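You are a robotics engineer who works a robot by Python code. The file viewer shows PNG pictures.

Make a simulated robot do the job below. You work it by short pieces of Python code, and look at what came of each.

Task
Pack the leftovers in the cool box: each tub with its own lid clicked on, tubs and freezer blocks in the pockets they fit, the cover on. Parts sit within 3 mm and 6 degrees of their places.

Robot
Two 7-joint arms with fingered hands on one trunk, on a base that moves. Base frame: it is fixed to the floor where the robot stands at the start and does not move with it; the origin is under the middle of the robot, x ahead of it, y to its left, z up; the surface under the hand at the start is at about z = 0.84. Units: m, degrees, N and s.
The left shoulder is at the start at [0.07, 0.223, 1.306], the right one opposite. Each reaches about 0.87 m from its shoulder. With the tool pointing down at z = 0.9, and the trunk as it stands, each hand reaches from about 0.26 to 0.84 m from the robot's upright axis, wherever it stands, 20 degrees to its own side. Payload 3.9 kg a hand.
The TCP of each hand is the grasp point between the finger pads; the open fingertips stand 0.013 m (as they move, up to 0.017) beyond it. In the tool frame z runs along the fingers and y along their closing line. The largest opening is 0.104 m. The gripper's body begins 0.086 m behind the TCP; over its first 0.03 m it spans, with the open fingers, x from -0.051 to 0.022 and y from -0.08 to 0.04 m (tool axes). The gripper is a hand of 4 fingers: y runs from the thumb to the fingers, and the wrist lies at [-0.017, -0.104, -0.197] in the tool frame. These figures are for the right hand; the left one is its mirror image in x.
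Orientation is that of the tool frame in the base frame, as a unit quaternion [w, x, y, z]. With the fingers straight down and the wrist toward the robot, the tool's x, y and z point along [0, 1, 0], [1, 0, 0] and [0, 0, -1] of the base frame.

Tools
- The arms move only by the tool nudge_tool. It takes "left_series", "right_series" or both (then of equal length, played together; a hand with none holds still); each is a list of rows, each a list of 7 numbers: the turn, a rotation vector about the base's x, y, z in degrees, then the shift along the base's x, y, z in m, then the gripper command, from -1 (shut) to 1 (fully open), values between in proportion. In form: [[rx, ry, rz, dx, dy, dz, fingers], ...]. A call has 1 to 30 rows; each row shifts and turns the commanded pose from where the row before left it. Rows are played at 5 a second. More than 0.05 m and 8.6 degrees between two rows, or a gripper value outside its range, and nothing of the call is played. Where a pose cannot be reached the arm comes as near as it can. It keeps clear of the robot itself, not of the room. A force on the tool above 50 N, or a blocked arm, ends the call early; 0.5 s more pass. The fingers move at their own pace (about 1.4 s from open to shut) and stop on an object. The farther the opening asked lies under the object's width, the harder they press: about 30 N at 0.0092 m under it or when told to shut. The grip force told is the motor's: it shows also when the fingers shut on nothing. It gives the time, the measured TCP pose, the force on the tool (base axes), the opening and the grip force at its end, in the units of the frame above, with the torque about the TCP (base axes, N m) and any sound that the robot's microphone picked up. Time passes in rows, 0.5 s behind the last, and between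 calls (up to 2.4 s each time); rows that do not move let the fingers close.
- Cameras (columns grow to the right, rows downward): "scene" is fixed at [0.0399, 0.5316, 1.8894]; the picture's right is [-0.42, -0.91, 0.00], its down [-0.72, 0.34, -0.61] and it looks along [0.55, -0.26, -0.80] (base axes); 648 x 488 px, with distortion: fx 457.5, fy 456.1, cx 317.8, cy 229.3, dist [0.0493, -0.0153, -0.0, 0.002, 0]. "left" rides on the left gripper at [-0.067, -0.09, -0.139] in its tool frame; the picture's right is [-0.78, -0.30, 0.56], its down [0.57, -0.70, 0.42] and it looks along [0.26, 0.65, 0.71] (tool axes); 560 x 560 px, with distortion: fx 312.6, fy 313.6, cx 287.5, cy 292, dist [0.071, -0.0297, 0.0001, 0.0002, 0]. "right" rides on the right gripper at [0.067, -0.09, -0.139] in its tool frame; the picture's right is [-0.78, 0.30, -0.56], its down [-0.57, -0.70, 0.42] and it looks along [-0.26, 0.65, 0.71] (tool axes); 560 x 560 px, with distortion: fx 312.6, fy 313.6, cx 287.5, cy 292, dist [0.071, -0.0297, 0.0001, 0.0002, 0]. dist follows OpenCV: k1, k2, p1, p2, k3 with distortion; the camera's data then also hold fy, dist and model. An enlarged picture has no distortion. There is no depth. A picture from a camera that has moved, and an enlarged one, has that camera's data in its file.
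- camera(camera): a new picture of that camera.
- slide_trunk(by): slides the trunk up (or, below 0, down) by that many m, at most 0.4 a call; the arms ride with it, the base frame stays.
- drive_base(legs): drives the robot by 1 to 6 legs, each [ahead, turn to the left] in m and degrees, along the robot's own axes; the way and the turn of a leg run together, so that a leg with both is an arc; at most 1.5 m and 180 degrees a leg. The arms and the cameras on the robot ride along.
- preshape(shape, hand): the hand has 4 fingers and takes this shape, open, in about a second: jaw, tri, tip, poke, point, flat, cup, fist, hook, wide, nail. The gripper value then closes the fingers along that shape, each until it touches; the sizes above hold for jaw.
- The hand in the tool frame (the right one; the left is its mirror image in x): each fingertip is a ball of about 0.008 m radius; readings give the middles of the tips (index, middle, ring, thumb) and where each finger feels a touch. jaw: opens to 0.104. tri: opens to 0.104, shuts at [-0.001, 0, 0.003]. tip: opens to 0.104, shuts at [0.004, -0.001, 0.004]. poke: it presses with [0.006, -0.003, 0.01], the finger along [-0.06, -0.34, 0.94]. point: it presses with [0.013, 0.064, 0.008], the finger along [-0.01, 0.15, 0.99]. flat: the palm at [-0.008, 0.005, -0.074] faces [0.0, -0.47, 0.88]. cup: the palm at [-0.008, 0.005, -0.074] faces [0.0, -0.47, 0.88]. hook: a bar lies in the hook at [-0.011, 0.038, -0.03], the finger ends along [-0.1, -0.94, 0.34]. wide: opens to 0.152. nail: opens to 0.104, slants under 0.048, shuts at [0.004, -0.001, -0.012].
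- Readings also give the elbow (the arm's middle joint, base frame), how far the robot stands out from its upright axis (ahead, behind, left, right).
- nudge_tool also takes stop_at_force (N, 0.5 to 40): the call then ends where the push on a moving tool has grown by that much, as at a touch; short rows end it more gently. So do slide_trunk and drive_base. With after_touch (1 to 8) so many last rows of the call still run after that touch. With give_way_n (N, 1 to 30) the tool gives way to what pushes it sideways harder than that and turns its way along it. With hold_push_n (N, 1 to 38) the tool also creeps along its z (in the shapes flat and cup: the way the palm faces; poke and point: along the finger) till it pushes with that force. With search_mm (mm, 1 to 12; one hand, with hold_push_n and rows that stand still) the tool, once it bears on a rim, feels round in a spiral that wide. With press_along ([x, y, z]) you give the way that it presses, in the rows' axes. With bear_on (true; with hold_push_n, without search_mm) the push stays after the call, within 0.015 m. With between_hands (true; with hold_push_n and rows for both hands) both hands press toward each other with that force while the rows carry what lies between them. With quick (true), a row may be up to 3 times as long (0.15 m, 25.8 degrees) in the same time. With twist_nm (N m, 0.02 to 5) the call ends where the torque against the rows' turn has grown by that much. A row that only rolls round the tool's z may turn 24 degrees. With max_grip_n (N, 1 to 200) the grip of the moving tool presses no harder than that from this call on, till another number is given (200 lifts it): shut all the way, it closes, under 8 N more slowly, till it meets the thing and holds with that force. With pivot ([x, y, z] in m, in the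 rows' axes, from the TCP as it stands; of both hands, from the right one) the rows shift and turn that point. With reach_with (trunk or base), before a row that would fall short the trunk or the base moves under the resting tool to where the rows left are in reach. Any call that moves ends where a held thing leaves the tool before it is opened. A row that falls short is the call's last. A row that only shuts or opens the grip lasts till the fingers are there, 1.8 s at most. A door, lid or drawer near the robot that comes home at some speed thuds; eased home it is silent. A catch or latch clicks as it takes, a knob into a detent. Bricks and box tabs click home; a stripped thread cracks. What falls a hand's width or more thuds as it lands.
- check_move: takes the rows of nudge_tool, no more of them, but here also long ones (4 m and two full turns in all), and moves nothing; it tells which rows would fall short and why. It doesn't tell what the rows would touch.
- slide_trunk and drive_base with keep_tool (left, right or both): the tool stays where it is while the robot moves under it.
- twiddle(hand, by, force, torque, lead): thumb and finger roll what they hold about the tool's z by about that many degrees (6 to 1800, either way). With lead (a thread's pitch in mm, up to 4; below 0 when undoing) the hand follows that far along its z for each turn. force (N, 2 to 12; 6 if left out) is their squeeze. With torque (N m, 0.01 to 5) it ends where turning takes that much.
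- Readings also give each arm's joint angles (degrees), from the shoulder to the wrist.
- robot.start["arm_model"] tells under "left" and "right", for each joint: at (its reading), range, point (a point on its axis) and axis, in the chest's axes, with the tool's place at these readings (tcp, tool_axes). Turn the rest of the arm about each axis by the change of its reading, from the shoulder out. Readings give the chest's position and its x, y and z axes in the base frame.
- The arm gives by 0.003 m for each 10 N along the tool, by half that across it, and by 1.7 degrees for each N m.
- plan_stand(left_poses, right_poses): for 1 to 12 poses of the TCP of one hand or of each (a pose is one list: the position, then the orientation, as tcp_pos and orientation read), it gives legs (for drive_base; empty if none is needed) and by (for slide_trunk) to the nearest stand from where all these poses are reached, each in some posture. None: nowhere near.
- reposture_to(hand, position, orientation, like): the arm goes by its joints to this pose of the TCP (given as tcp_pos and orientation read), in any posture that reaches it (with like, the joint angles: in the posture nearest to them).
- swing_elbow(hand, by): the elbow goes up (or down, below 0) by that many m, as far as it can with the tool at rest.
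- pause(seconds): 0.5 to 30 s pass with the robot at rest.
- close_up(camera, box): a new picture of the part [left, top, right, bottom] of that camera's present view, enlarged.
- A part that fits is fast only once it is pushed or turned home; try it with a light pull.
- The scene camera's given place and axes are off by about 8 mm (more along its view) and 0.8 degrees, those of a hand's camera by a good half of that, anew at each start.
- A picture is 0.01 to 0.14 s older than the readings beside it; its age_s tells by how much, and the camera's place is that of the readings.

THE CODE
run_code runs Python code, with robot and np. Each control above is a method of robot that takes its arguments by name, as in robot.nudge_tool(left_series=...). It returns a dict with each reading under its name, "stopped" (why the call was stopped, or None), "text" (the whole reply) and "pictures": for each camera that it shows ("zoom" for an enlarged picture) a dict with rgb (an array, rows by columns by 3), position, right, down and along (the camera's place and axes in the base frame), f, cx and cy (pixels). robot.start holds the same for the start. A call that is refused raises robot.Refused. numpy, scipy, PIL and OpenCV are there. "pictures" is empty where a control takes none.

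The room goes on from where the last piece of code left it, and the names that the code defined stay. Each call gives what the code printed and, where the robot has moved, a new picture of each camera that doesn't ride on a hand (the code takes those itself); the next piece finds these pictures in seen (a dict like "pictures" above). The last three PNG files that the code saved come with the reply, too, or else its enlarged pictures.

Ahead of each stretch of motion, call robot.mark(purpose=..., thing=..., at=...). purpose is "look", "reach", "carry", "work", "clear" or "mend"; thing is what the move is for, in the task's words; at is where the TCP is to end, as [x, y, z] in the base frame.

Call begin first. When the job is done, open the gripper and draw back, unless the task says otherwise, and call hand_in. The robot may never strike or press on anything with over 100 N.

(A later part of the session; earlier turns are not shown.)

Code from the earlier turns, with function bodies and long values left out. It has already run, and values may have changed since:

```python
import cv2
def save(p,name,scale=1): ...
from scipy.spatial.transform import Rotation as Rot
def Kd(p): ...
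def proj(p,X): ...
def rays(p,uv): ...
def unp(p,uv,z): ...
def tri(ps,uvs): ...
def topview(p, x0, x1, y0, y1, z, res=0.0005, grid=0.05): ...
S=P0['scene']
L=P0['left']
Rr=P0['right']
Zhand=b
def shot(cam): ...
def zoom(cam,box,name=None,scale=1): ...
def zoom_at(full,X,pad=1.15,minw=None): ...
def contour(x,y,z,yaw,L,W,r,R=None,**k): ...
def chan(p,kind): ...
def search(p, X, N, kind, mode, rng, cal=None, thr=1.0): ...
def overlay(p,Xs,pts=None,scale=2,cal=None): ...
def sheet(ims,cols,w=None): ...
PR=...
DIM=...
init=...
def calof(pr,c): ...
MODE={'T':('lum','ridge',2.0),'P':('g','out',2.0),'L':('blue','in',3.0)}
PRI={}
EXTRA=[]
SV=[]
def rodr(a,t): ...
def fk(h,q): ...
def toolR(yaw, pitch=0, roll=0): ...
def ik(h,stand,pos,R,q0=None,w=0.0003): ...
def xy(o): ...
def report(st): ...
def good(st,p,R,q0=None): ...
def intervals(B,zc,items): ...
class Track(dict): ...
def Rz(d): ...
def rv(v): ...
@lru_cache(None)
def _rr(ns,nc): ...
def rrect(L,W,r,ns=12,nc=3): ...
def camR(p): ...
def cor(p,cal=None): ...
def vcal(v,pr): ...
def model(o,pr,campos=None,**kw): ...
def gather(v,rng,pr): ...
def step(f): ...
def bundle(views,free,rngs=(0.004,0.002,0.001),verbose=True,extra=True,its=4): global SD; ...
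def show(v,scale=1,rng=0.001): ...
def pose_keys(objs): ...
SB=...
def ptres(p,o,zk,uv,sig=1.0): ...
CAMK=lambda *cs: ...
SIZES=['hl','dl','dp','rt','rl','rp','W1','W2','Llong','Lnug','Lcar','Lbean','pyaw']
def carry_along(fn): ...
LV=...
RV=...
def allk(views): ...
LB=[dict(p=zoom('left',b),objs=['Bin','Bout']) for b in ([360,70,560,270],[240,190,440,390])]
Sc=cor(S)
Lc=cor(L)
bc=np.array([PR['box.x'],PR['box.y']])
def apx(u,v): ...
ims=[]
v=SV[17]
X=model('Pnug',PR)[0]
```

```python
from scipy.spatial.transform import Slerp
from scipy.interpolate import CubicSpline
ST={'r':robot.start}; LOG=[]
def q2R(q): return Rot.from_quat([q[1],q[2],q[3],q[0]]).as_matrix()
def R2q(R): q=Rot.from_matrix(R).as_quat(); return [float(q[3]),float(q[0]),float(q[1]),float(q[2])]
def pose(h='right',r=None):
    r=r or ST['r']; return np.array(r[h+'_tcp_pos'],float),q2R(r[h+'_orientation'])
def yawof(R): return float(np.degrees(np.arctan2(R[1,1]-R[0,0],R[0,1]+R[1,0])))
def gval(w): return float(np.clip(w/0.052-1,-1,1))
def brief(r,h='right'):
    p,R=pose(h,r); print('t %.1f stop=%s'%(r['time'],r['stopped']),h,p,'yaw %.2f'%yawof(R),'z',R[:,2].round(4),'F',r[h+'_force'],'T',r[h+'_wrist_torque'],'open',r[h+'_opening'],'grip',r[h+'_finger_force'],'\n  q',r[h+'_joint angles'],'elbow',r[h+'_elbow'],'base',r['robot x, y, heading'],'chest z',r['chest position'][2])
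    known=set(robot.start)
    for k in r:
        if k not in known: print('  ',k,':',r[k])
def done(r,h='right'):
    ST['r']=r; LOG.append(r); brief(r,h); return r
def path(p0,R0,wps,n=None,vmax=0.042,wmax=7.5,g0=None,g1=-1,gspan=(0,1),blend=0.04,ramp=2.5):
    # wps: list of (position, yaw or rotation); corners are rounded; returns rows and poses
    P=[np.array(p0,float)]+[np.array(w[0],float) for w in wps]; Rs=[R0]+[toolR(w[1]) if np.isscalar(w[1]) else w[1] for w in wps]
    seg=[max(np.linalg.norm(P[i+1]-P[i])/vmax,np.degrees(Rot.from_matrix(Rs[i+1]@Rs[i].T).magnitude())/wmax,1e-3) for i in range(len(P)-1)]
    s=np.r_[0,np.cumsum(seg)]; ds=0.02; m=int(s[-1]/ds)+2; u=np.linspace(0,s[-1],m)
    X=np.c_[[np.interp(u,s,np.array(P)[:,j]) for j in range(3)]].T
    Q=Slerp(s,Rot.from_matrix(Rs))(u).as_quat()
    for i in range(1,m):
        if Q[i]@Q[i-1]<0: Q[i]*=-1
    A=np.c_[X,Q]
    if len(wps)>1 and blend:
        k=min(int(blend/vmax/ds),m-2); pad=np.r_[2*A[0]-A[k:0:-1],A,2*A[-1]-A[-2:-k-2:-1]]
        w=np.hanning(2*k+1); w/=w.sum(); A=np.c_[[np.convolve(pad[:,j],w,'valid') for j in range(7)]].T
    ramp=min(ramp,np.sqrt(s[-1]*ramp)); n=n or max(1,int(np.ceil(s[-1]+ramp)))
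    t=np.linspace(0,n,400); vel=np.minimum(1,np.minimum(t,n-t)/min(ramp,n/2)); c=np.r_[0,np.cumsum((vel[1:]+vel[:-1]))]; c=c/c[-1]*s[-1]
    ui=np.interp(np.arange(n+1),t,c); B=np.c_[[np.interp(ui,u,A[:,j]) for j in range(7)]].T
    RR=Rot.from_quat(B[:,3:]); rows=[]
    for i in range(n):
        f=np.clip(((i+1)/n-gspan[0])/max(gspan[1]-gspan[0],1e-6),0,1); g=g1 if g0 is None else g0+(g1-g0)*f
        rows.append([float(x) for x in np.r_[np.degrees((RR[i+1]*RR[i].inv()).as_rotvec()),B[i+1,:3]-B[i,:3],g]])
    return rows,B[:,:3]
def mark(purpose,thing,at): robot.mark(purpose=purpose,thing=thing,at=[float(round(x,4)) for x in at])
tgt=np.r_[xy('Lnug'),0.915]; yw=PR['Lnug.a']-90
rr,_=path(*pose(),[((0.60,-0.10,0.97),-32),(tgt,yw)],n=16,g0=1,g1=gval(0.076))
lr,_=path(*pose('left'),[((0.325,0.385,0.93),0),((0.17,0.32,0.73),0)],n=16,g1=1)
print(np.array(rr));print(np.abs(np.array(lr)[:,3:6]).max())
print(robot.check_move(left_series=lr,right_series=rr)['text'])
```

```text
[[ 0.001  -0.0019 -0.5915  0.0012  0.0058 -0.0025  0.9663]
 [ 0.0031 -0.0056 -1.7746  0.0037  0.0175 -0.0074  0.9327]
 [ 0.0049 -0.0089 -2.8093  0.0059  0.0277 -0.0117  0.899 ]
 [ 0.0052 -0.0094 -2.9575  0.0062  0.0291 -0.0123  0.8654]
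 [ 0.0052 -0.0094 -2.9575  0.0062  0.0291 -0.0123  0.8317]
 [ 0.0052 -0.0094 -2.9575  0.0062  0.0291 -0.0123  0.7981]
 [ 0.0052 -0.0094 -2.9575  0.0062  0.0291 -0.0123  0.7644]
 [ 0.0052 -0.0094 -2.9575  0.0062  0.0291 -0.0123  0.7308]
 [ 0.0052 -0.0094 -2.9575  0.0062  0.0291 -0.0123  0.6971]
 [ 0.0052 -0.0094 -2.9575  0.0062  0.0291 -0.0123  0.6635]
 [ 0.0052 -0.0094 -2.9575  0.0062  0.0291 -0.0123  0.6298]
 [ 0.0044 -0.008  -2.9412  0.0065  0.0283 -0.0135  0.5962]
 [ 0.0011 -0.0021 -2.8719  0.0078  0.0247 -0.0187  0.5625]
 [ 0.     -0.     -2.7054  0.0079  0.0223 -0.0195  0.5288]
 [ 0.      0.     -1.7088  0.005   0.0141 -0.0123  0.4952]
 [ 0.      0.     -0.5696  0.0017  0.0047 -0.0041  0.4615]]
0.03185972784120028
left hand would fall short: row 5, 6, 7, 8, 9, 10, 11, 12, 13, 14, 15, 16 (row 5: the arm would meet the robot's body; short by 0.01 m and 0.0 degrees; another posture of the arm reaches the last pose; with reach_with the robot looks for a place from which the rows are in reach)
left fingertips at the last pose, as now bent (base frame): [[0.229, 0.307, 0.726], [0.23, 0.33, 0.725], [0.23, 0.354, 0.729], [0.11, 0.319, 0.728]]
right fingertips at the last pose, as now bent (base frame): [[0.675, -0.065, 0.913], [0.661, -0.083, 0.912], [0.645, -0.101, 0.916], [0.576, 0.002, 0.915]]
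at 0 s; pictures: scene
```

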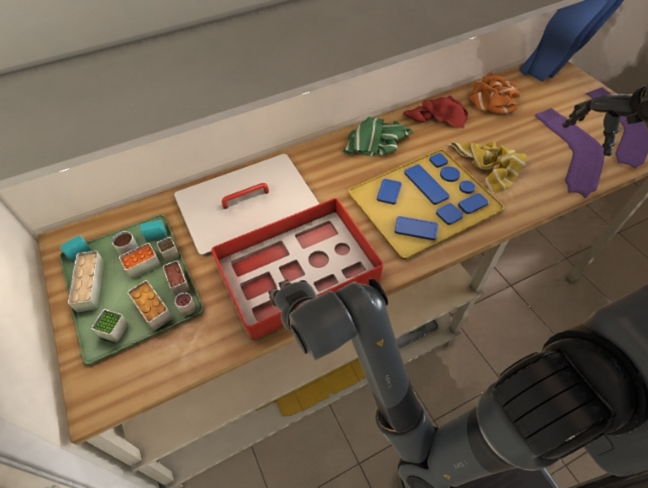

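```python
for wps in ([((0.36,0.43,0.95),0),((0.18,0.34,0.70),0)],[((0.34,0.45,0.95),10),((0.17,0.36,0.70),0)],[((0.35,0.42,0.92),0),((0.30,0.38,0.78),0),((0.17,0.33,0.68),0)],[((0.36,0.40,0.93),-15),((0.19,0.30,0.70),-30)],[((0.34,0.46,0.95),20),((0.14,0.38,0.70),20)]):
    lr,_=path(*pose('left'),wps,n=16,g1=1)
    print(wps,robot.check_move(left_series=lr)['text'][:330])
```

```text
[((0.36, 0.43, 0.95), 0), ((0.18, 0.34, 0.7), 0)] every row is in reach
left fingertips at the last pose, as now bent (base frame): [[0.24, 0.327, 0.696], [0.241, 0.35, 0.695], [0.241, 0.374, 0.699], [0.121, 0.339, 0.698]]
[((0.34, 0.45, 0.95), 10), ((0.17, 0.36, 0.7), 0)] every row is in reach
left fingertips at the last pose, as now bent (base frame): [[0.23, 0.347, 0.697], [0.231, 0.37, 0.696], [0.231, 0.394, 0.699], [0.111, 0.359, 0.698]]
[((0.35, 0.42, 0.92), 0), ((0.3, 0.38, 0.78), 0), ((0.17, 0.33, 0.68), 0)] every row is in reach
left fingertips at the last pose, as now bent (base frame): [[0.229, 0.317, 0.676], [0.23, 0.34, 0.675], [0.23, 0.364, 0.679], [0.11, 0.329, 0.678]]
[((0.36, 0.4, 0.93), -15), ((0.19, 0.3, 0.7), -30)] every row is in reach
left fingertips at the last pose, as now bent (base frame): [[0.236, 0.259, 0.696], [0.248, 0.279, 0.695], [0.26, 0.3, 0.699], [0.139, 0.329, 0.698]]
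[((0.34, 0.46, 0.95), 20), ((0.14, 0.38, 0.7), 20)] every row is in reach
left fingertips at the last pose, as now bent (base frame): [[0.2, 0.388, 0.697], [0.193, 0.41, 0.696], [0.185, 0.432, 0.7], [0.084, 0.359, 0.698]]
at 0 s; pictures: scene
```

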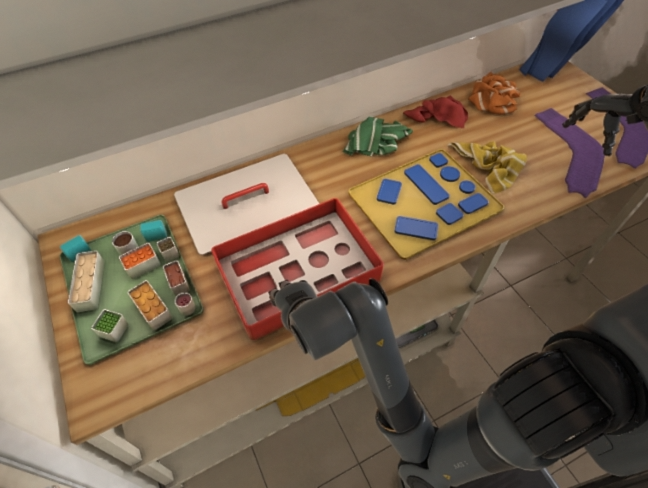

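```python
mark('reach','lid of the nugget tub',tgt)
r=done(robot.preshape(shape='tri',hand='right')); print(r['right_fingertips'])
rr,_=path(*pose(),[((0.60,-0.10,0.97),-32),(tgt,yw)],n=16,g0=1,g1=gval(0.076))
lr,_=path(*pose('left'),[((0.36,0.43,0.95),0),((0.175,0.34,0.70),0)],n=16,g1=1)
t=robot.check_move(left_series=lr,right_series=rr)['text']; print(t[:60])
if t.startswith('every row'):
    r=done(robot.nudge_tool(left_series=lr,right_series=rr)); brief(r,'left'); print(r['right_fingertips'],r['stands out'],list(r['pictures']))
    H1=shot('right'); save(H1,'a.png',2)
    p,R=pose(); print('cam in tool',R.T@(H1['position']-p),camR(H1)@R)
    p,R=pose(r=robot.start); print('cam in tool',R.T@(Rr['position']-p),camR(Rr)@R)
    Zs=zoom('scene',[370,150,510,255],'b.png',2)
```

```text
t 0.9 stop=None right [ 0.533  -0.4152  1.1032] yaw 0.00 z [-0.0014 -0.0014 -1.    ] F [-0.1, 0.8, 0.0] T [0.03, -0.01, 0.0] open 0.1039 grip 0.1 
  q [9.8, 38.3, 14.8, 118.1, 39.0, -93.5, 9.0] elbow [0.1458, -0.405, 1.0903] base [0.0012, 0.0011, -0.1] chest z 1.3054
[[0.0122, 0.0589, 0.0031], [-0.0109, 0.0602, 0.0037], [-0.0307, -0.0068, -0.0508], [0.0, -0.0596, 0.0012]]
every row is in reach
left fingertips at the last pose, as n
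t 4.6 stop=None right [ 0.6217 -0.0373  0.9155] yaw -39.59 z [ 0.0009 -0.0018 -1.    ] F [0.7, 0.3, 0.3] T [0.0, 0.01, 0.0] open 0.0744 grip 0.1 
  q [40.2, 9.5, -51.0, 73.7, 0.0, -93.2, 93.1] elbow [0.2808, -0.224, 1.0949] base [0.0012, 0.0011, -0.1] chest z 1.3052
   left joints allow a turn about the tool's z of : [40.0, -10.0]
   right joints allow a turn about the tool's z of : [50.0, -160.0]
t 4.6 stop=None left [0.1766 0.3377 0.6992] yaw 0.00 z [-0.0014  0.0014 -1.    ] F [-0.1, 0.8, 0.3] T [0.02, 0.01, -0.03] open 0.1036 grip 0.0 
  q [-55.8, 11.6, -3.9, 110.1, 30.6, -20.1, -24.4] elbow [-0.1687, 0.2446, 1.1262] base [0.0012, 0.0011, -0.1] chest z 1.3052
   left joints allow a turn about the tool's z of : [40.0, -10.0]
   right joints allow a turn about the tool's z of : [50.0, -160.0]
[[0.0108, 0.0456, 0.0046], [-0.0113, 0.0442, 0.0035], [-0.0299, -0.0067, -0.0536], [-0.0002, -0.0437, 0.0034]] [0.683, 0.236, 0.4, 0.299] []
cam in tool [ 0.0692 -0.0899 -0.1414] [[-0.7767  0.2943 -0.5569]
 [-0.5707 -0.703   0.4244]
 [-0.2666  0.6474  0.714 ]]
cam in tool [ 0.068  -0.0898 -0.1398] [[-0.7767  0.2951 -0.5564]
 [-0.5714 -0.7018  0.4254]
 [-0.265   0.6484  0.7137]]
at 5 s; pictures: scene, a.png, b.png
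```

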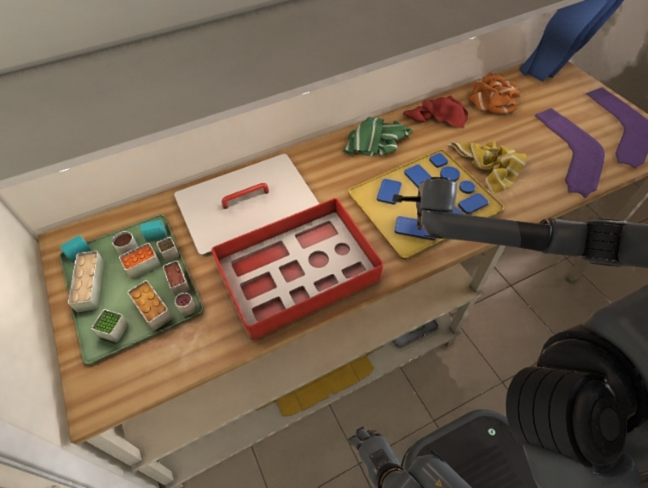

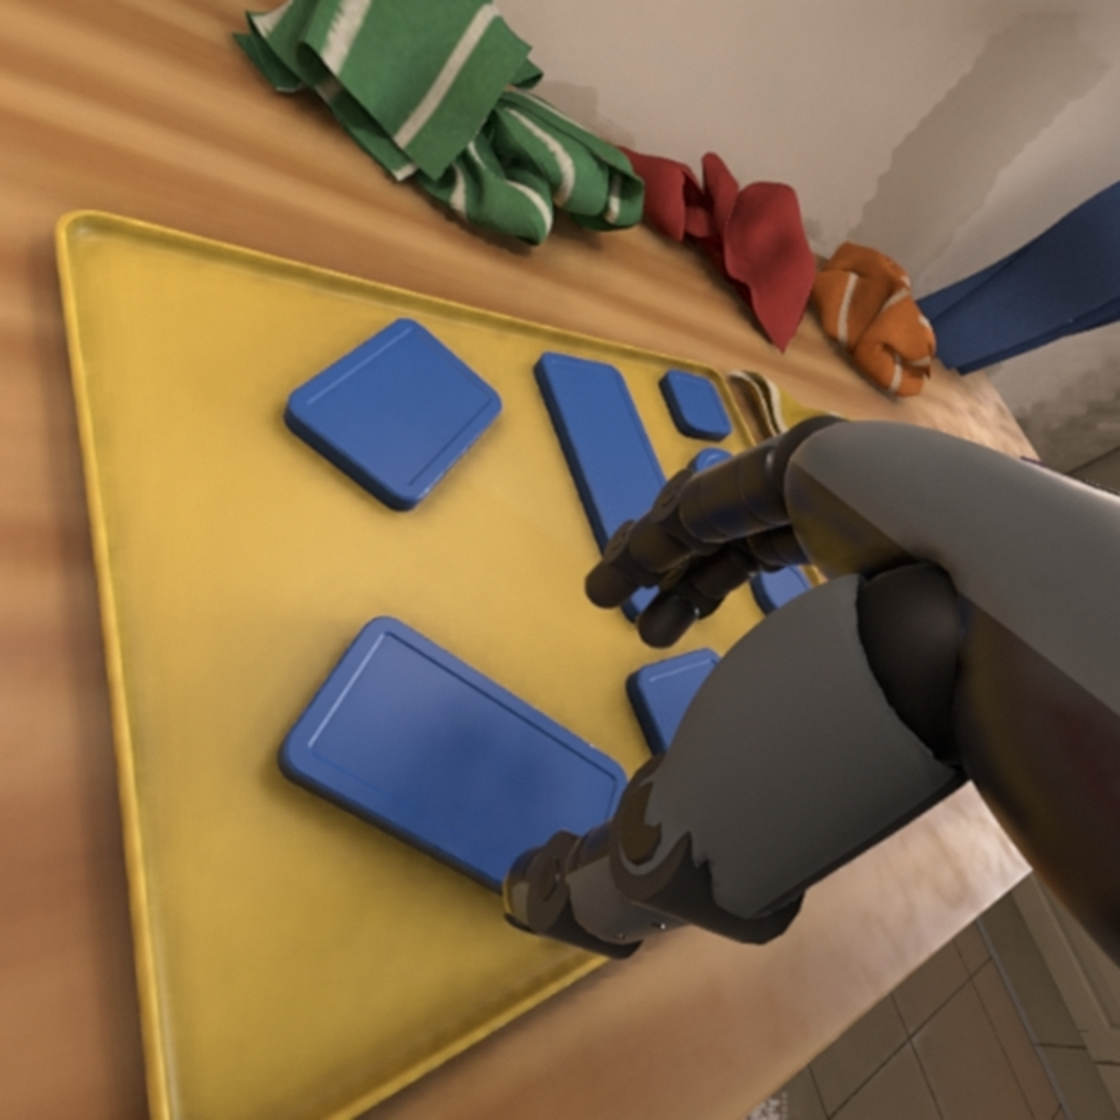

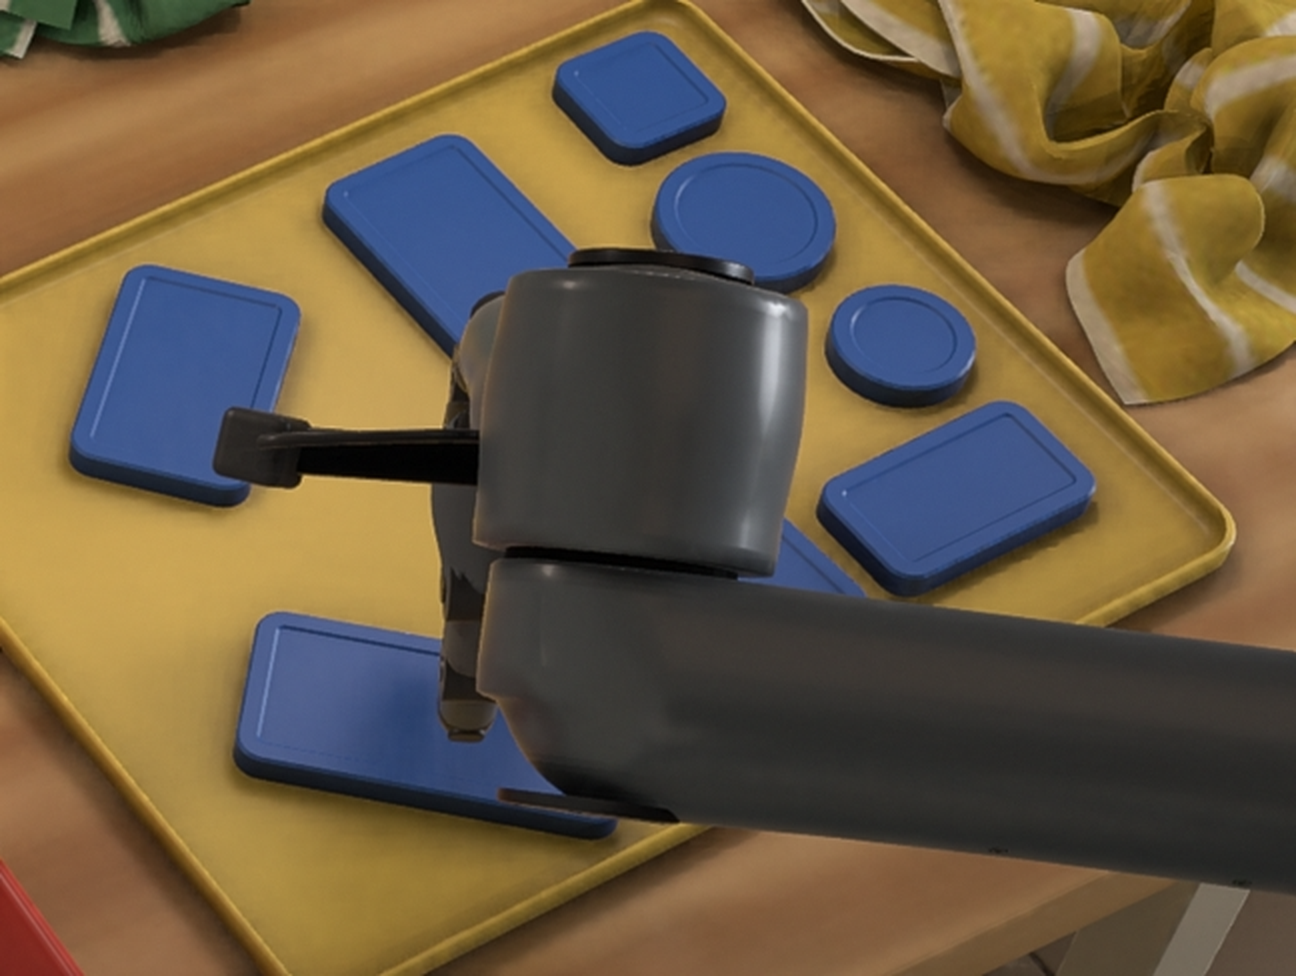

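```python
HANDPOLY=np.array([(640,515),(665,478),(700,462),(770,437),(820,408),(920,420),(1130,485),(1130,980),(965,790),(808,898),(792,938),(745,948),(680,928),(640,940),(605,870),(608,815),(622,778),(660,748),(696,678),(762,612),(808,585),(798,568),(750,584),(700,610),(660,590)],np.float32)/2
def handmask(full,r):
    p,R=pose('right',r); q=cor(full); M=np.zeros((560,560),np.uint8); cv2.fillPoly(M,[HANDPOLY.astype(np.int32)],1)
    for i,t in enumerate(r['right_fingertips']):
        t=np.array(t); base={0:(0.012,0.045,-0.05),1:(-0.011,0.055,-0.05),2:(-0.033,0.03,-0.08),3:(0,-0.05,-0.05)}[i]
        for s in np.linspace(0,1,12):
            X=p+R@(t+(np.array(base)-t)*s); u=proj(q,X)[0]; d=(X-q['position'])@q['along']
            cv2.circle(M,(int(round(u[0])),int(round(u[1]))),int((0.0095+0.003*min(1,3*s))*312/d)+1,1,-1)
    def mask(pz,m):
        u=proj(full,full['position']+rays(pz,m)).round().astype(int).clip(0,559); return M[u[:,1],u[:,0]]==0
    mask.M=M; return mask
NP=[0]
def newpid():
    NP[0]+=1; pid='v%d_'%NP[0]
    for i in range(6): PR[pid+str(i)]=0.; PRI[pid+str(i)]=(0,np.radians(0.06) if i<3 else 0.0005)
    return pid
POSES={}
def handviews(groups,full=None,pad=1.3):
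    full=full or shot('right'); pid=newpid(); mk=handmask(full,ST['r']); POSES[pid]=(full,ST['r'])
    out=[]
    for g in groups:
        X=np.concatenate([model(o,PR)[0] for o in g]); u=proj(cor(full),X); X=X[((u>-20)&(u<580)).all(1)&((X-full['position'])@full['along']>0.05)]
        if len(X)>10: out.append(dict(p=zoom_at(full,X,pad),objs=g,pid=pid,mask=mk))
    return out
pid=newpid(); POSES[pid]=(Rr,robot.start)
for v in RV: v['pid']=pid
HV=handviews([['Lnug'],['Lcar'],['Llong','Loli'],['Lpea']],H1)
S1=shot('scene')
SV=[v for v in SV if v['objs'][0] not in('Pbean','Pcar','Ppea')]+[dict(p=zoom_at(S1,model(o,PR)[0]),objs=[o]) for o in('Pbean','Pcar','Ppea','Poli')]
SB=SB[:2]+[dict(p=zoom('scene',b),objs=['Bin','Bout']) for b in ([215,265,323,346],[290,235,398,316])]
save(sheet([show(v) for v in HV],3),'a.png')
def pids(views): return sorted({v['pid'] for v in views if v.get('pid')})
def fullfit(views,rngs=(0.003,0.0015,0.001),more=(),verbose=True):
    O={'C':'zc','K1':'zk','K2':'zk'}; ks=allk(views); O={o:z for o,z in O.items() if o+'.x' not in ks}
    old={o:proj(cor(S),[PR[o+'.x'],PR[o+'.y'],PR[z]]) for o,z in O.items()}
    bundle(views,ks+SIZES+CAMK('scene','left','right',*pids(views))+['zl','zp','zt','Lb','Wb','box.x','box.y','Li','Wi','tw','zr']+list(more),rngs=rngs,verbose=verbose)
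    for o,z in O.items(): PR[o+'.x'],PR[o+'.y']=unp(cor(S),old[o],PR[z])[0,:2]
    print(' '.join('%s=%.4f(%.4f)'%(k,PR[k],SD[k]) for k in SD if '.' not in k and k[0]!='v' and not k.startswith('left')))
    for p_ in pids(views): print(p_,np.degrees(calof(PR,p_)[:3]).round(2),(calof(PR,p_)[3:]*1000).round(1))
MODE['Bout']=('red','in',2.0); PR['z0']=0.848
fullfit(SV+LV+RV+HV+SB+LB,rngs=(0.006,0.003,0.0015,0.001),more=['z0'])
print(xy('Lnug'),PR['Lnug.a'],SD['Lnug.x'],SD['Lnug.y'])
save(sheet([show(v) for v in HV+SV[-4:-2]],3),'b.png')
```

```text
scene Tlong:60/0.03 Tnug:60/0.03 Tcar:60/0.03 Tpea:60/0.03 Trnd:60/0.05 Trs:60/0.03 Tbean:60/0.03 Toli:60/0.02 Llong:59/0.06 Lnug:48/0.05 Lcar:48/0.13 Lpea:60/0.11 Lbean:60/0.10 Lrs:56/0.21 Lrnd:56/0.24 Loli:58/0.21 Plong:59/0.04 Pnug:60/0.06 Prnd:60/0.07 Prs:60/0.03 Pb1:60/0.02 Pb2:60/0.03 Pbean:47/0.03 Pcar:60/0.06 Ppea:60/0.10 Poli:59/0.11 Bin:19/0.05 Bout:18/0.08 Bin:33/0.04 Bout:37/0.03 Bin:16/0.07 Bout:15/0.07 Bin:29/0.02 Bout:25/0.11
left Pnug:60/0.04 Prnd:60/0.10 Prs:60/0.04 Plong:46/0.04 Pcar:49/0.03 Ppea:60/0.03 Pbean:36/0.03 Poli:36/0.04 Pb1:40/0.03 Lcar:42/0.25 Bin:42/0.06 Bout:42/0.17 Bin:33/0.12 Bout:38/0.07
v1_ Lrnd:57/0.09 Loli:50/0.08 Lrs:56/0.07 Llong:60/0.04 Lcar:33/0.08 Lbean:58/0.15 Lpea:26/0.12
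v2_ Lnug:28/0.09 Lcar:49/0.07 Llong:30/0.07 Loli:56/0.07 Lpea:25/0.06
hl=0.0095(0.0002) dl=0.0030(0.0001) dp=0.0012(0.0001) rt=0.0055(0.0003) rl=0.0095(0.0003) rp=0.0062(0.0003) W1=0.0532(0.0002) W2=0.0402(0.0002) Llong=0.1503(0.0005) Lnug=0.1103(0.0004) Lcar=0.0823(0.0003) Lbean=0.0754(0.0003) pyaw=91.7562(0.1505) scene0=0.0069(0.0011) scene1=0.0081(0.0019) scene2=-0.0153(0.0021) scene3=-0.0023(0.0034) scene4=0.0068(0.0024) scene5=-0.0060(0.0038) right0=-0.0071(0.0019) right1=0.0104(0.0017) right2=-0.0032(0.0022) right3=-0.0006(0.0019) right4=-0.0024(0.0018) right5=0.0046(0.0020) zl=0.8583(0.0023) zp=0.8654(0.0024) zt=0.8967(0.0036) Lb=0.0584(0.0003) Wb=0.0305(0.0003) Li=0.3592(0.0010) Wi=0.2436(0.0007) tw=0.0057(0.0003) zr=0.9220(0.0024) z0=0.8512(0.0024)
v1_ [-0.04 -0.01 -0.03] [ 0.1 -0.1 -0.3]
v2_ [0.03 0.02 0.03] [-0.1  0.1  0.3]
[0.625458475528708, -0.03369933077099734] 50.67539314903316 0.001529021554569846 0.0014829672451885422
at 5 s; pictures: a.png, b.png
```

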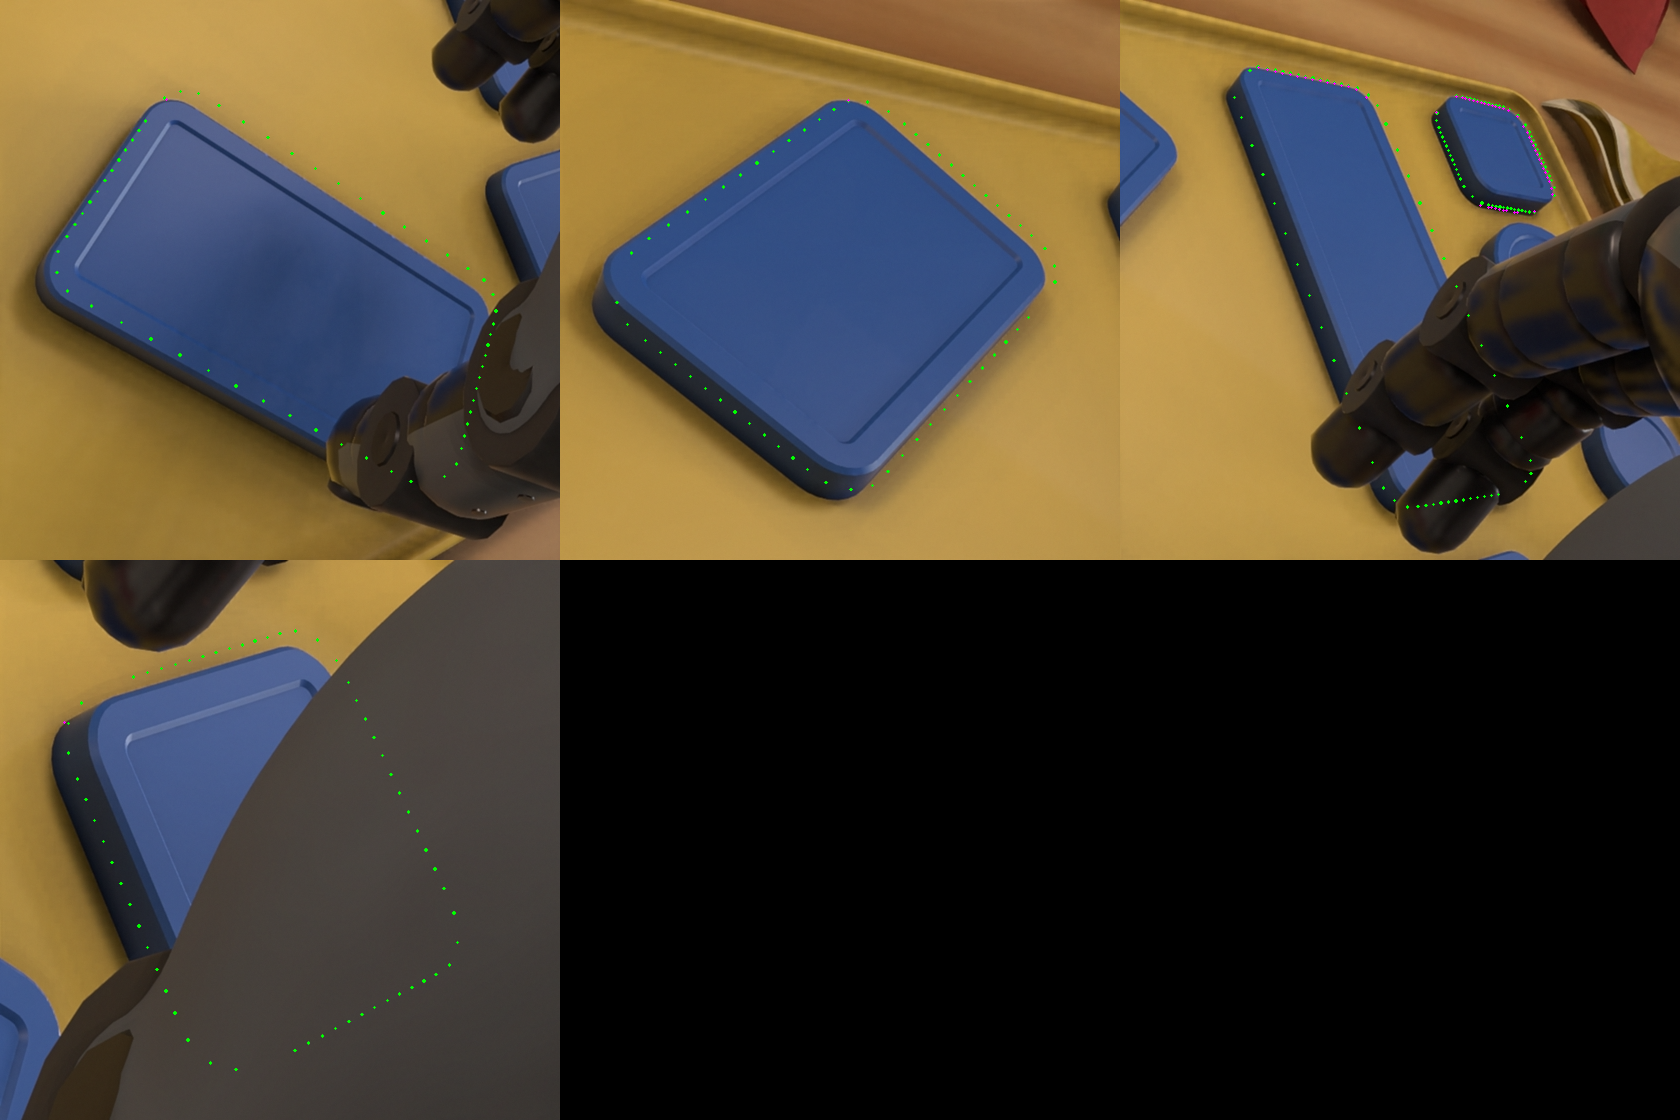

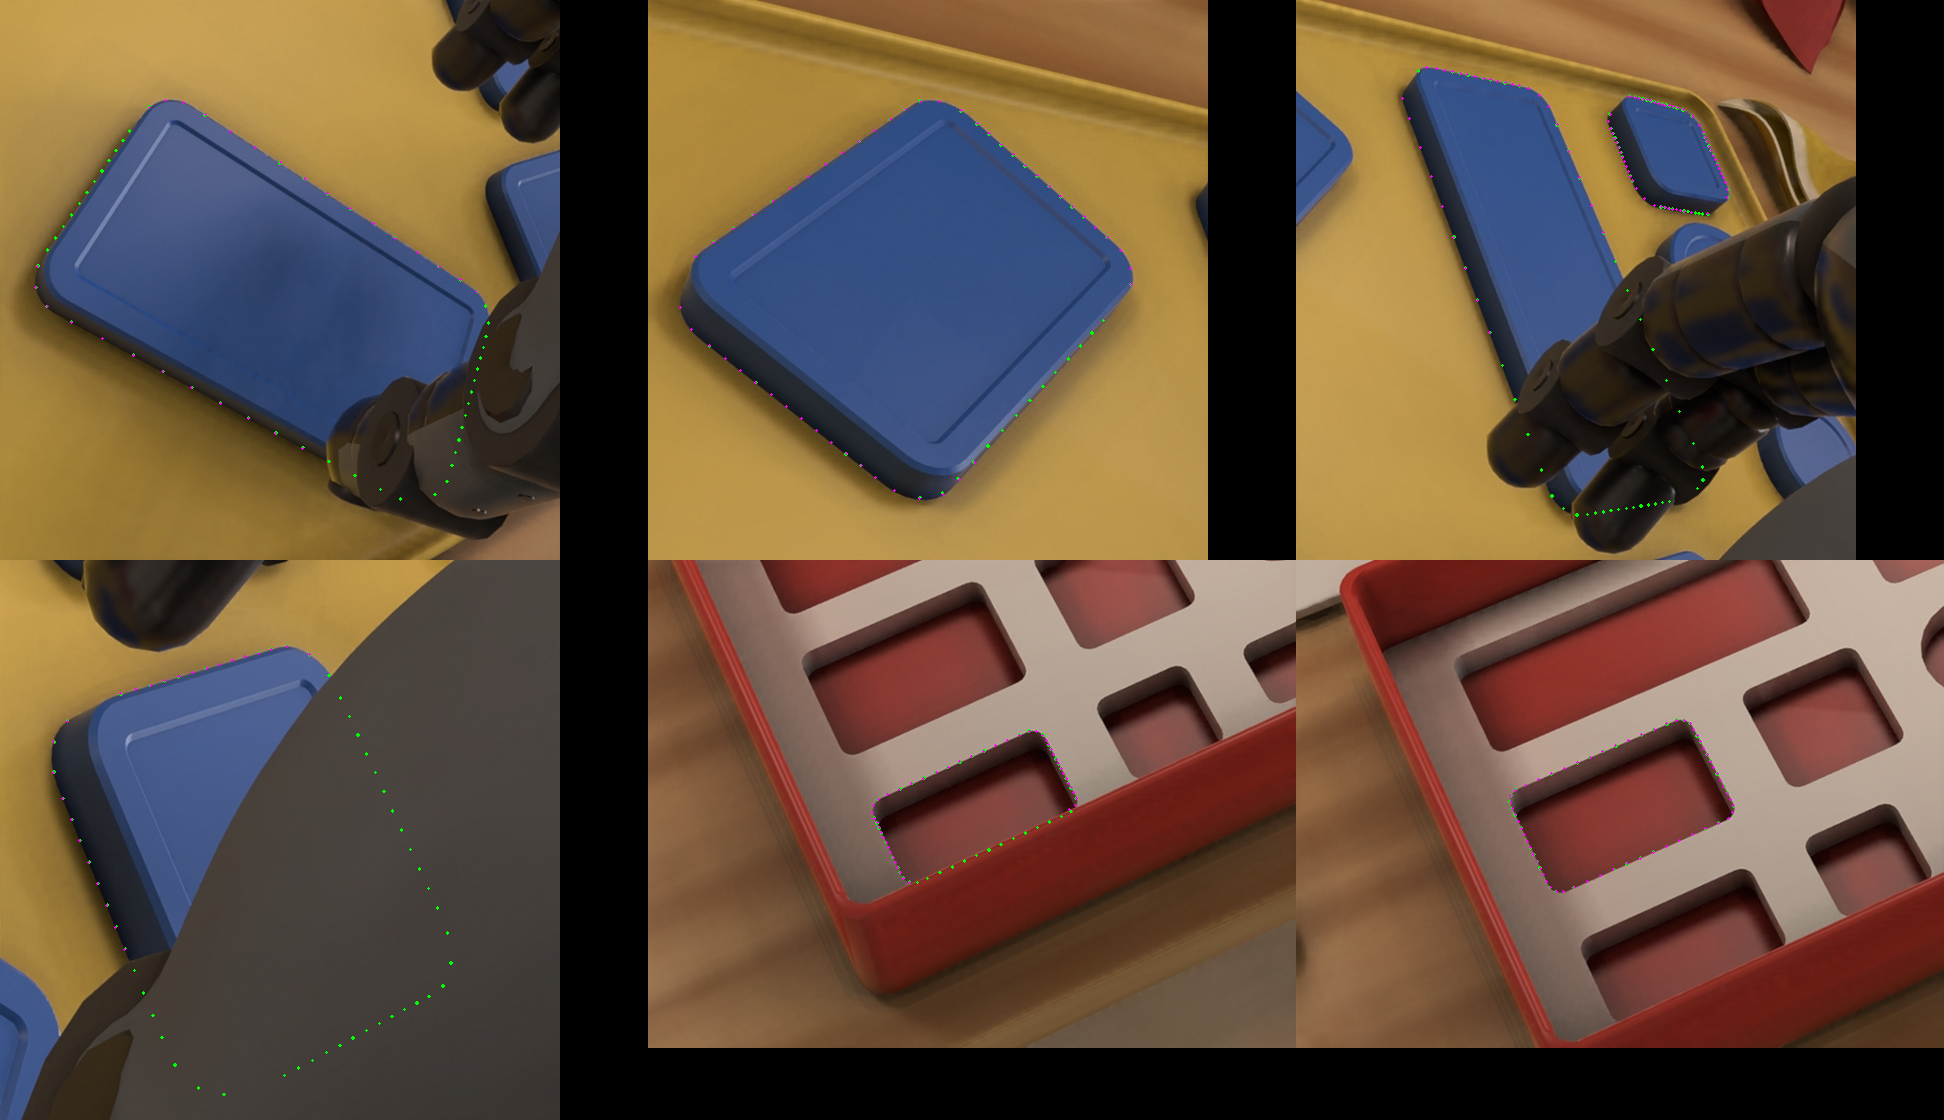

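```python
def ball(c,cam,rad=0.008,n=40):
    d=c-cam; D=np.linalg.norm(d); d/=D; a=np.cross(d,[0,0,1.]);a/=np.linalg.norm(a);b=np.cross(d,a); t=np.linspace(0,2*np.pi,n,endpoint=False)
    return c-d*rad*rad/D+rad*np.sqrt(1-rad*rad/D/D)*(np.outer(np.cos(t),a)+np.outer(np.sin(t),b))
MT=np.array([0.0680,-0.0898,-0.1398]); MR=camR(Rr)@pose(r=robot.start)[1]
def toolfromcam(p):
    R=camR(p).T@MR; return p['position']-R@MT,R
ims=[]
for full,r,zs in ((H1,ST['r'],[zoom('right',[270,240,370,340]),zoom('right',[230,390,330,490])]),):
    p,R=toolfromcam(full)
    for z in zs: ims.append(overlay(z,[ball(p+R@np.array(t),cor(full)['position']) for t in r['right_fingertips']],scale=1))
p,R=pose(r=robot.start); Zhand['cam']='scene'
ims.append(overlay(Zhand,[ball(p+R@np.array(t),cor(S)['position']) for t in robot.start['right_fingertips']],scale=1))
Zs=zoom('scene',[385,180,493,261]);p,R=pose()
ims.append(overlay(Zs,[ball(p+R@np.array(t),cor(S)['position']) for t in ST['r']['right_fingertips']],scale=1))
save(sheet(ims,2),'a.png',1.5)
for r in LOG:
    print(r['right_tcp_pos'])
print(toolfromcam(H1)[0],toolfromcam(Rr)[0])
def fkw(r,h='right'):
    p,R,_,_=fk(h,r[h+'_joint angles']); C=np.array(r['chest axes']).T; return C@p+r['chest position'],C@R
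print(fkw(ST['r'])[0],fkw(robot.start)[0])
```

```text
[0.533, -0.4152, 1.1032]
[0.6217, -0.0373, 0.9155]
[ 0.6221 -0.0363  0.9171] [ 0.533  -0.4152  1.1032]
[ 0.6229 -0.0375  0.9177] [ 0.5323 -0.4156  1.1035]
at 5 s; pictures: a.png
```

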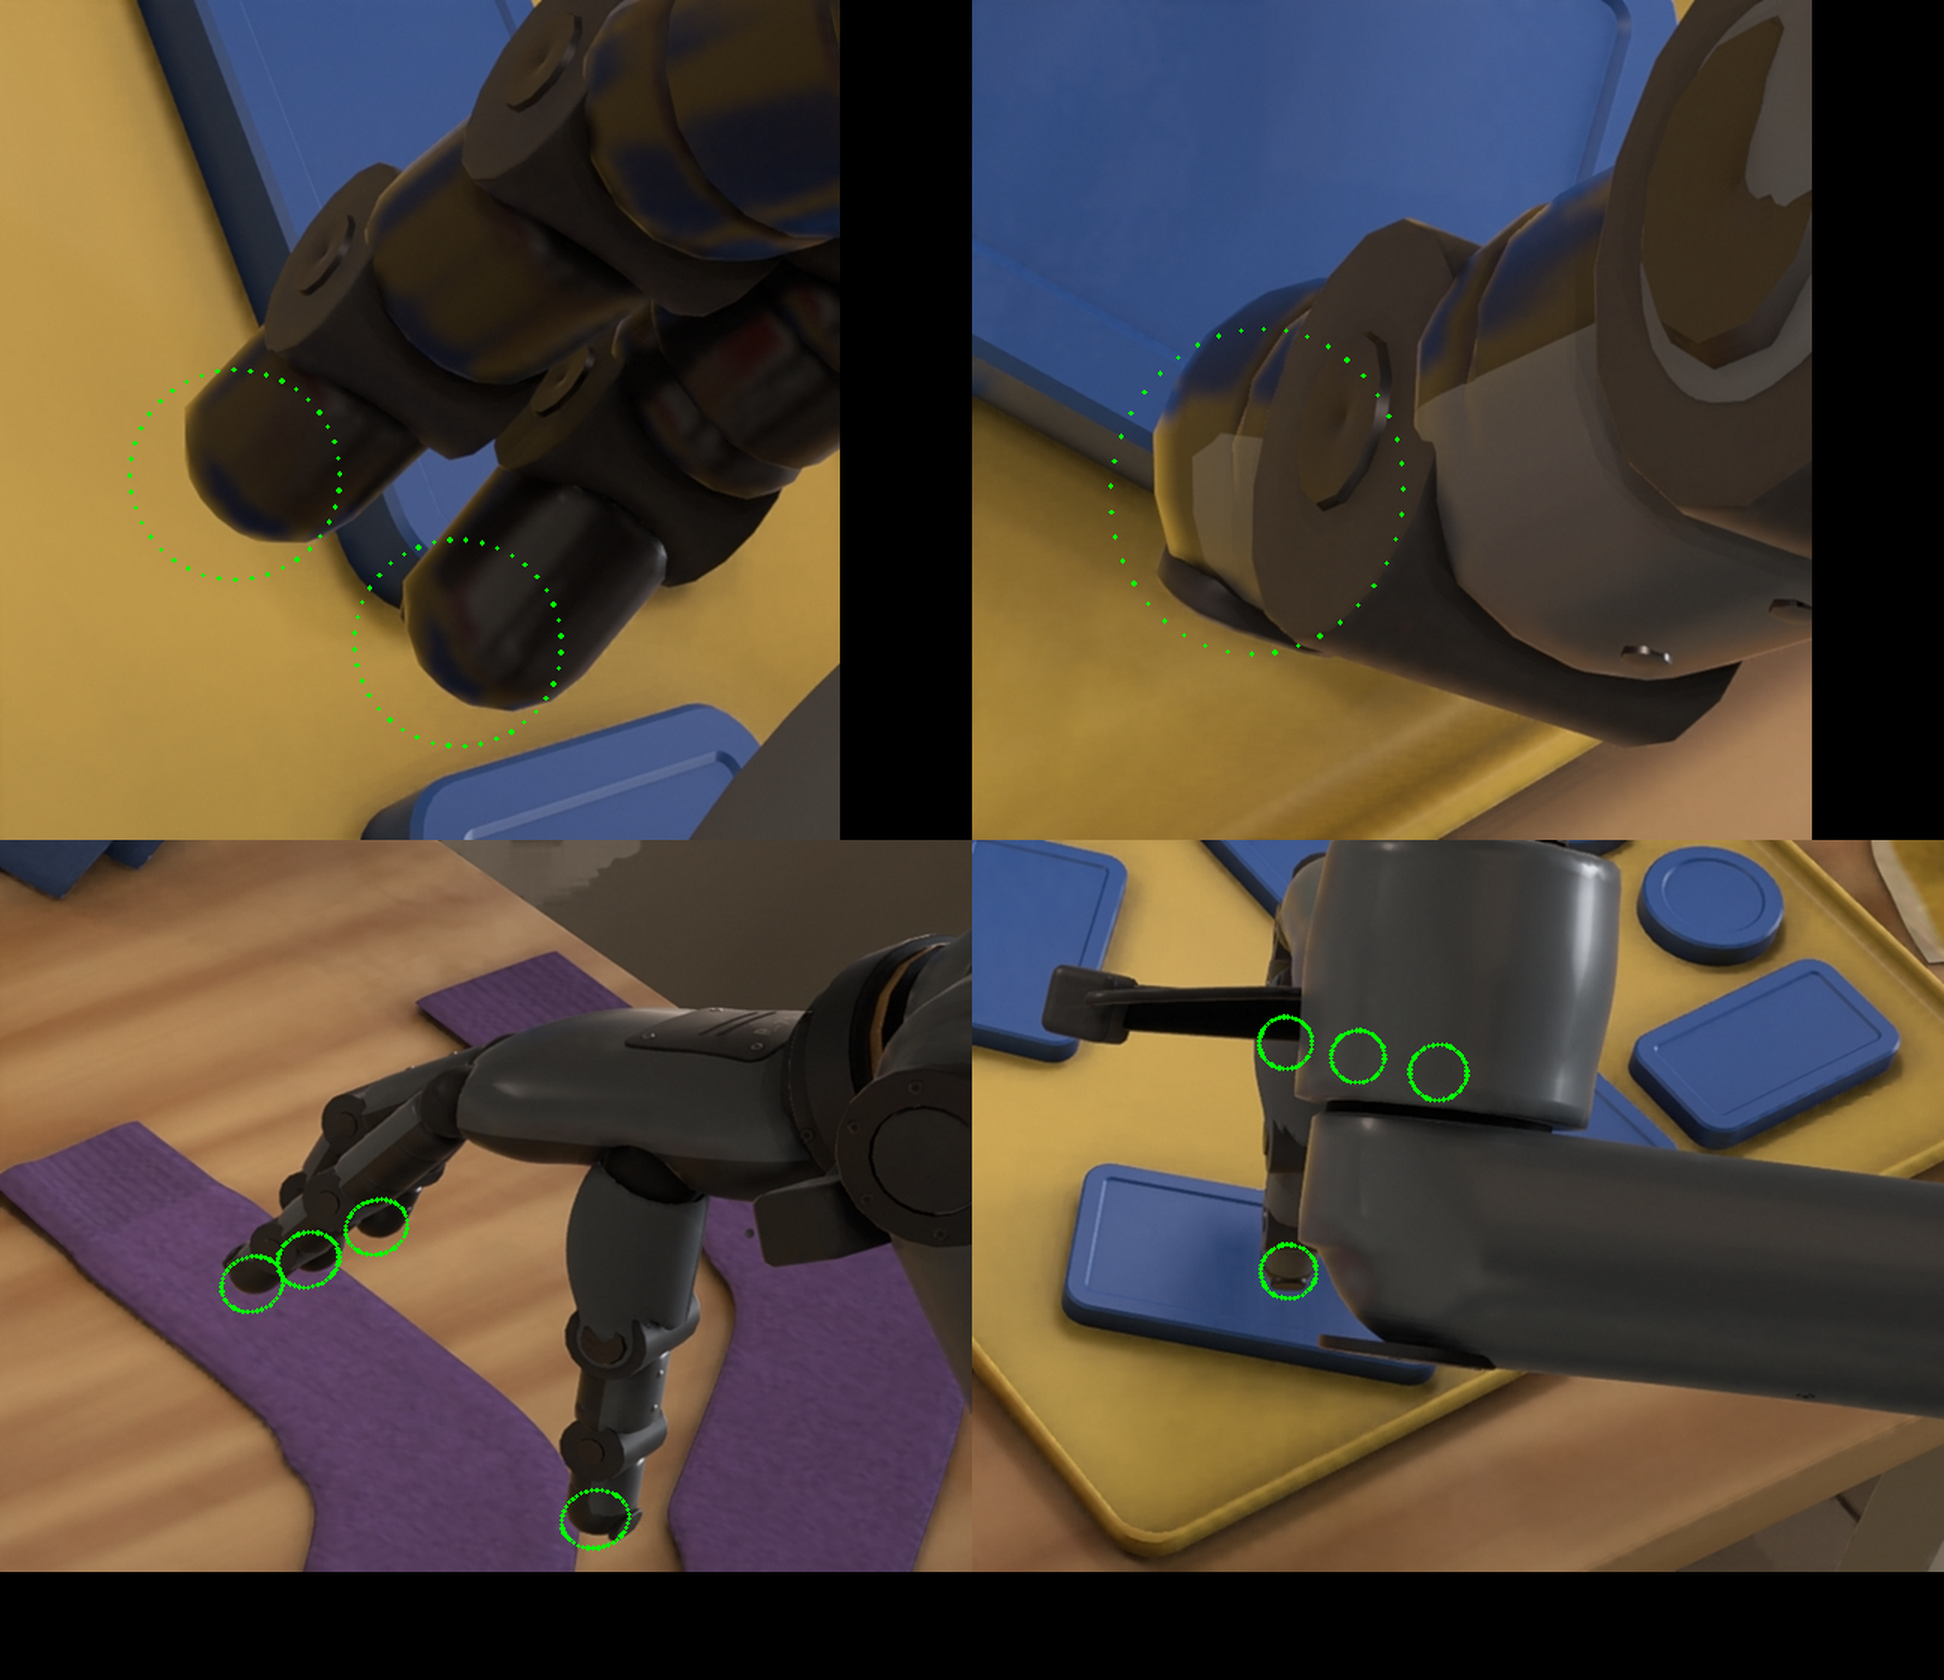

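```python
def go(wps,g1,g0=None,check=True,kw={},**k):
    rows,pts=path(*pose(),wps,g0=g0,g1=g1,**k)
    if check:
        t=robot.check_move(right_series=rows)['text']
        if not t.startswith('every row'): print('NOT MOVED:',t); return None
    return done(robot.nudge_tool(right_series=rows,**kw))
yw=PR['Lnug.a']-90; c=np.array(xy('Lnug'))
mark('reach','lid of the nugget tub',[*c,0.856])
r=go([([*c,0.866],yw)],gval(0.071),vmax=0.025)
r=done(robot.nudge_tool(right_series=[[0,0,0,0,0,-0.0015,gval(0.071)]]*11,stop_at_force=2.5))
print(r['right_fingertips']); H2=shot('right'); print(toolfromcam(H2)[0],fkw(r)[0])
z=zoom('right',[150,230,390,470],'a.png',2)
```

```text
t 6.1 stop=None right [ 0.6255 -0.0318  0.8652] yaw -39.59 z [ 0.0027 -0.001  -1.    ] F [0.4, -0.8, 0.2] T [0.0, 0.0, 0.01] open 0.0723 grip 0.0 
  q [40.1, 7.3, -54.6, 64.4, -0.1, -85.7, 96.9] elbow [0.2769, -0.2105, 1.0927] base [0.0012, 0.0011, -0.1] chest z 1.3049
   right joints allow a turn about the tool's z of : [40.0, -140.0]
t 8.2 stop=stopped in row 8 (right hand): the force on the tool changed by as much as was asked; the commanded pose now lies on the row's line, as far along as the tool got right [ 0.6262 -0.0339  0.8572] yaw -39.59 z [ 0.0027 -0.001  -1.    ] F [-0.3, -0.7, 0.5] T [-0.06, 0.0, -0.01] open 0.0723 grip 0.1 
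  q [40.1, 6.8, -54.9, 62.8, -0.3, -84.4, 97.3] elbow [0.2785, -0.2085, 1.0932] base [0.0012, 0.0011, -0.1] chest z 1.3048
   right_touch : [None, [-0.0114, 0.0421, 0.0126], None, None]
   right joints allow a turn about the tool's z of : [40.0, -140.0]
   stopped in row 8 (right hand) : the force on the tool changed by as much as was asked; the commanded pose now lies on the row's line, as far along as the tool got
[[0.0105, 0.043, 0.0045], [-0.0111, 0.043, 0.0041], [-0.0299, -0.0067, -0.0536], [-0.0002, -0.0437, 0.0034]]
[ 0.6256 -0.0331  0.8562] [ 0.6262 -0.0334  0.8576]
at 8 s; pictures: scene, a.png
```

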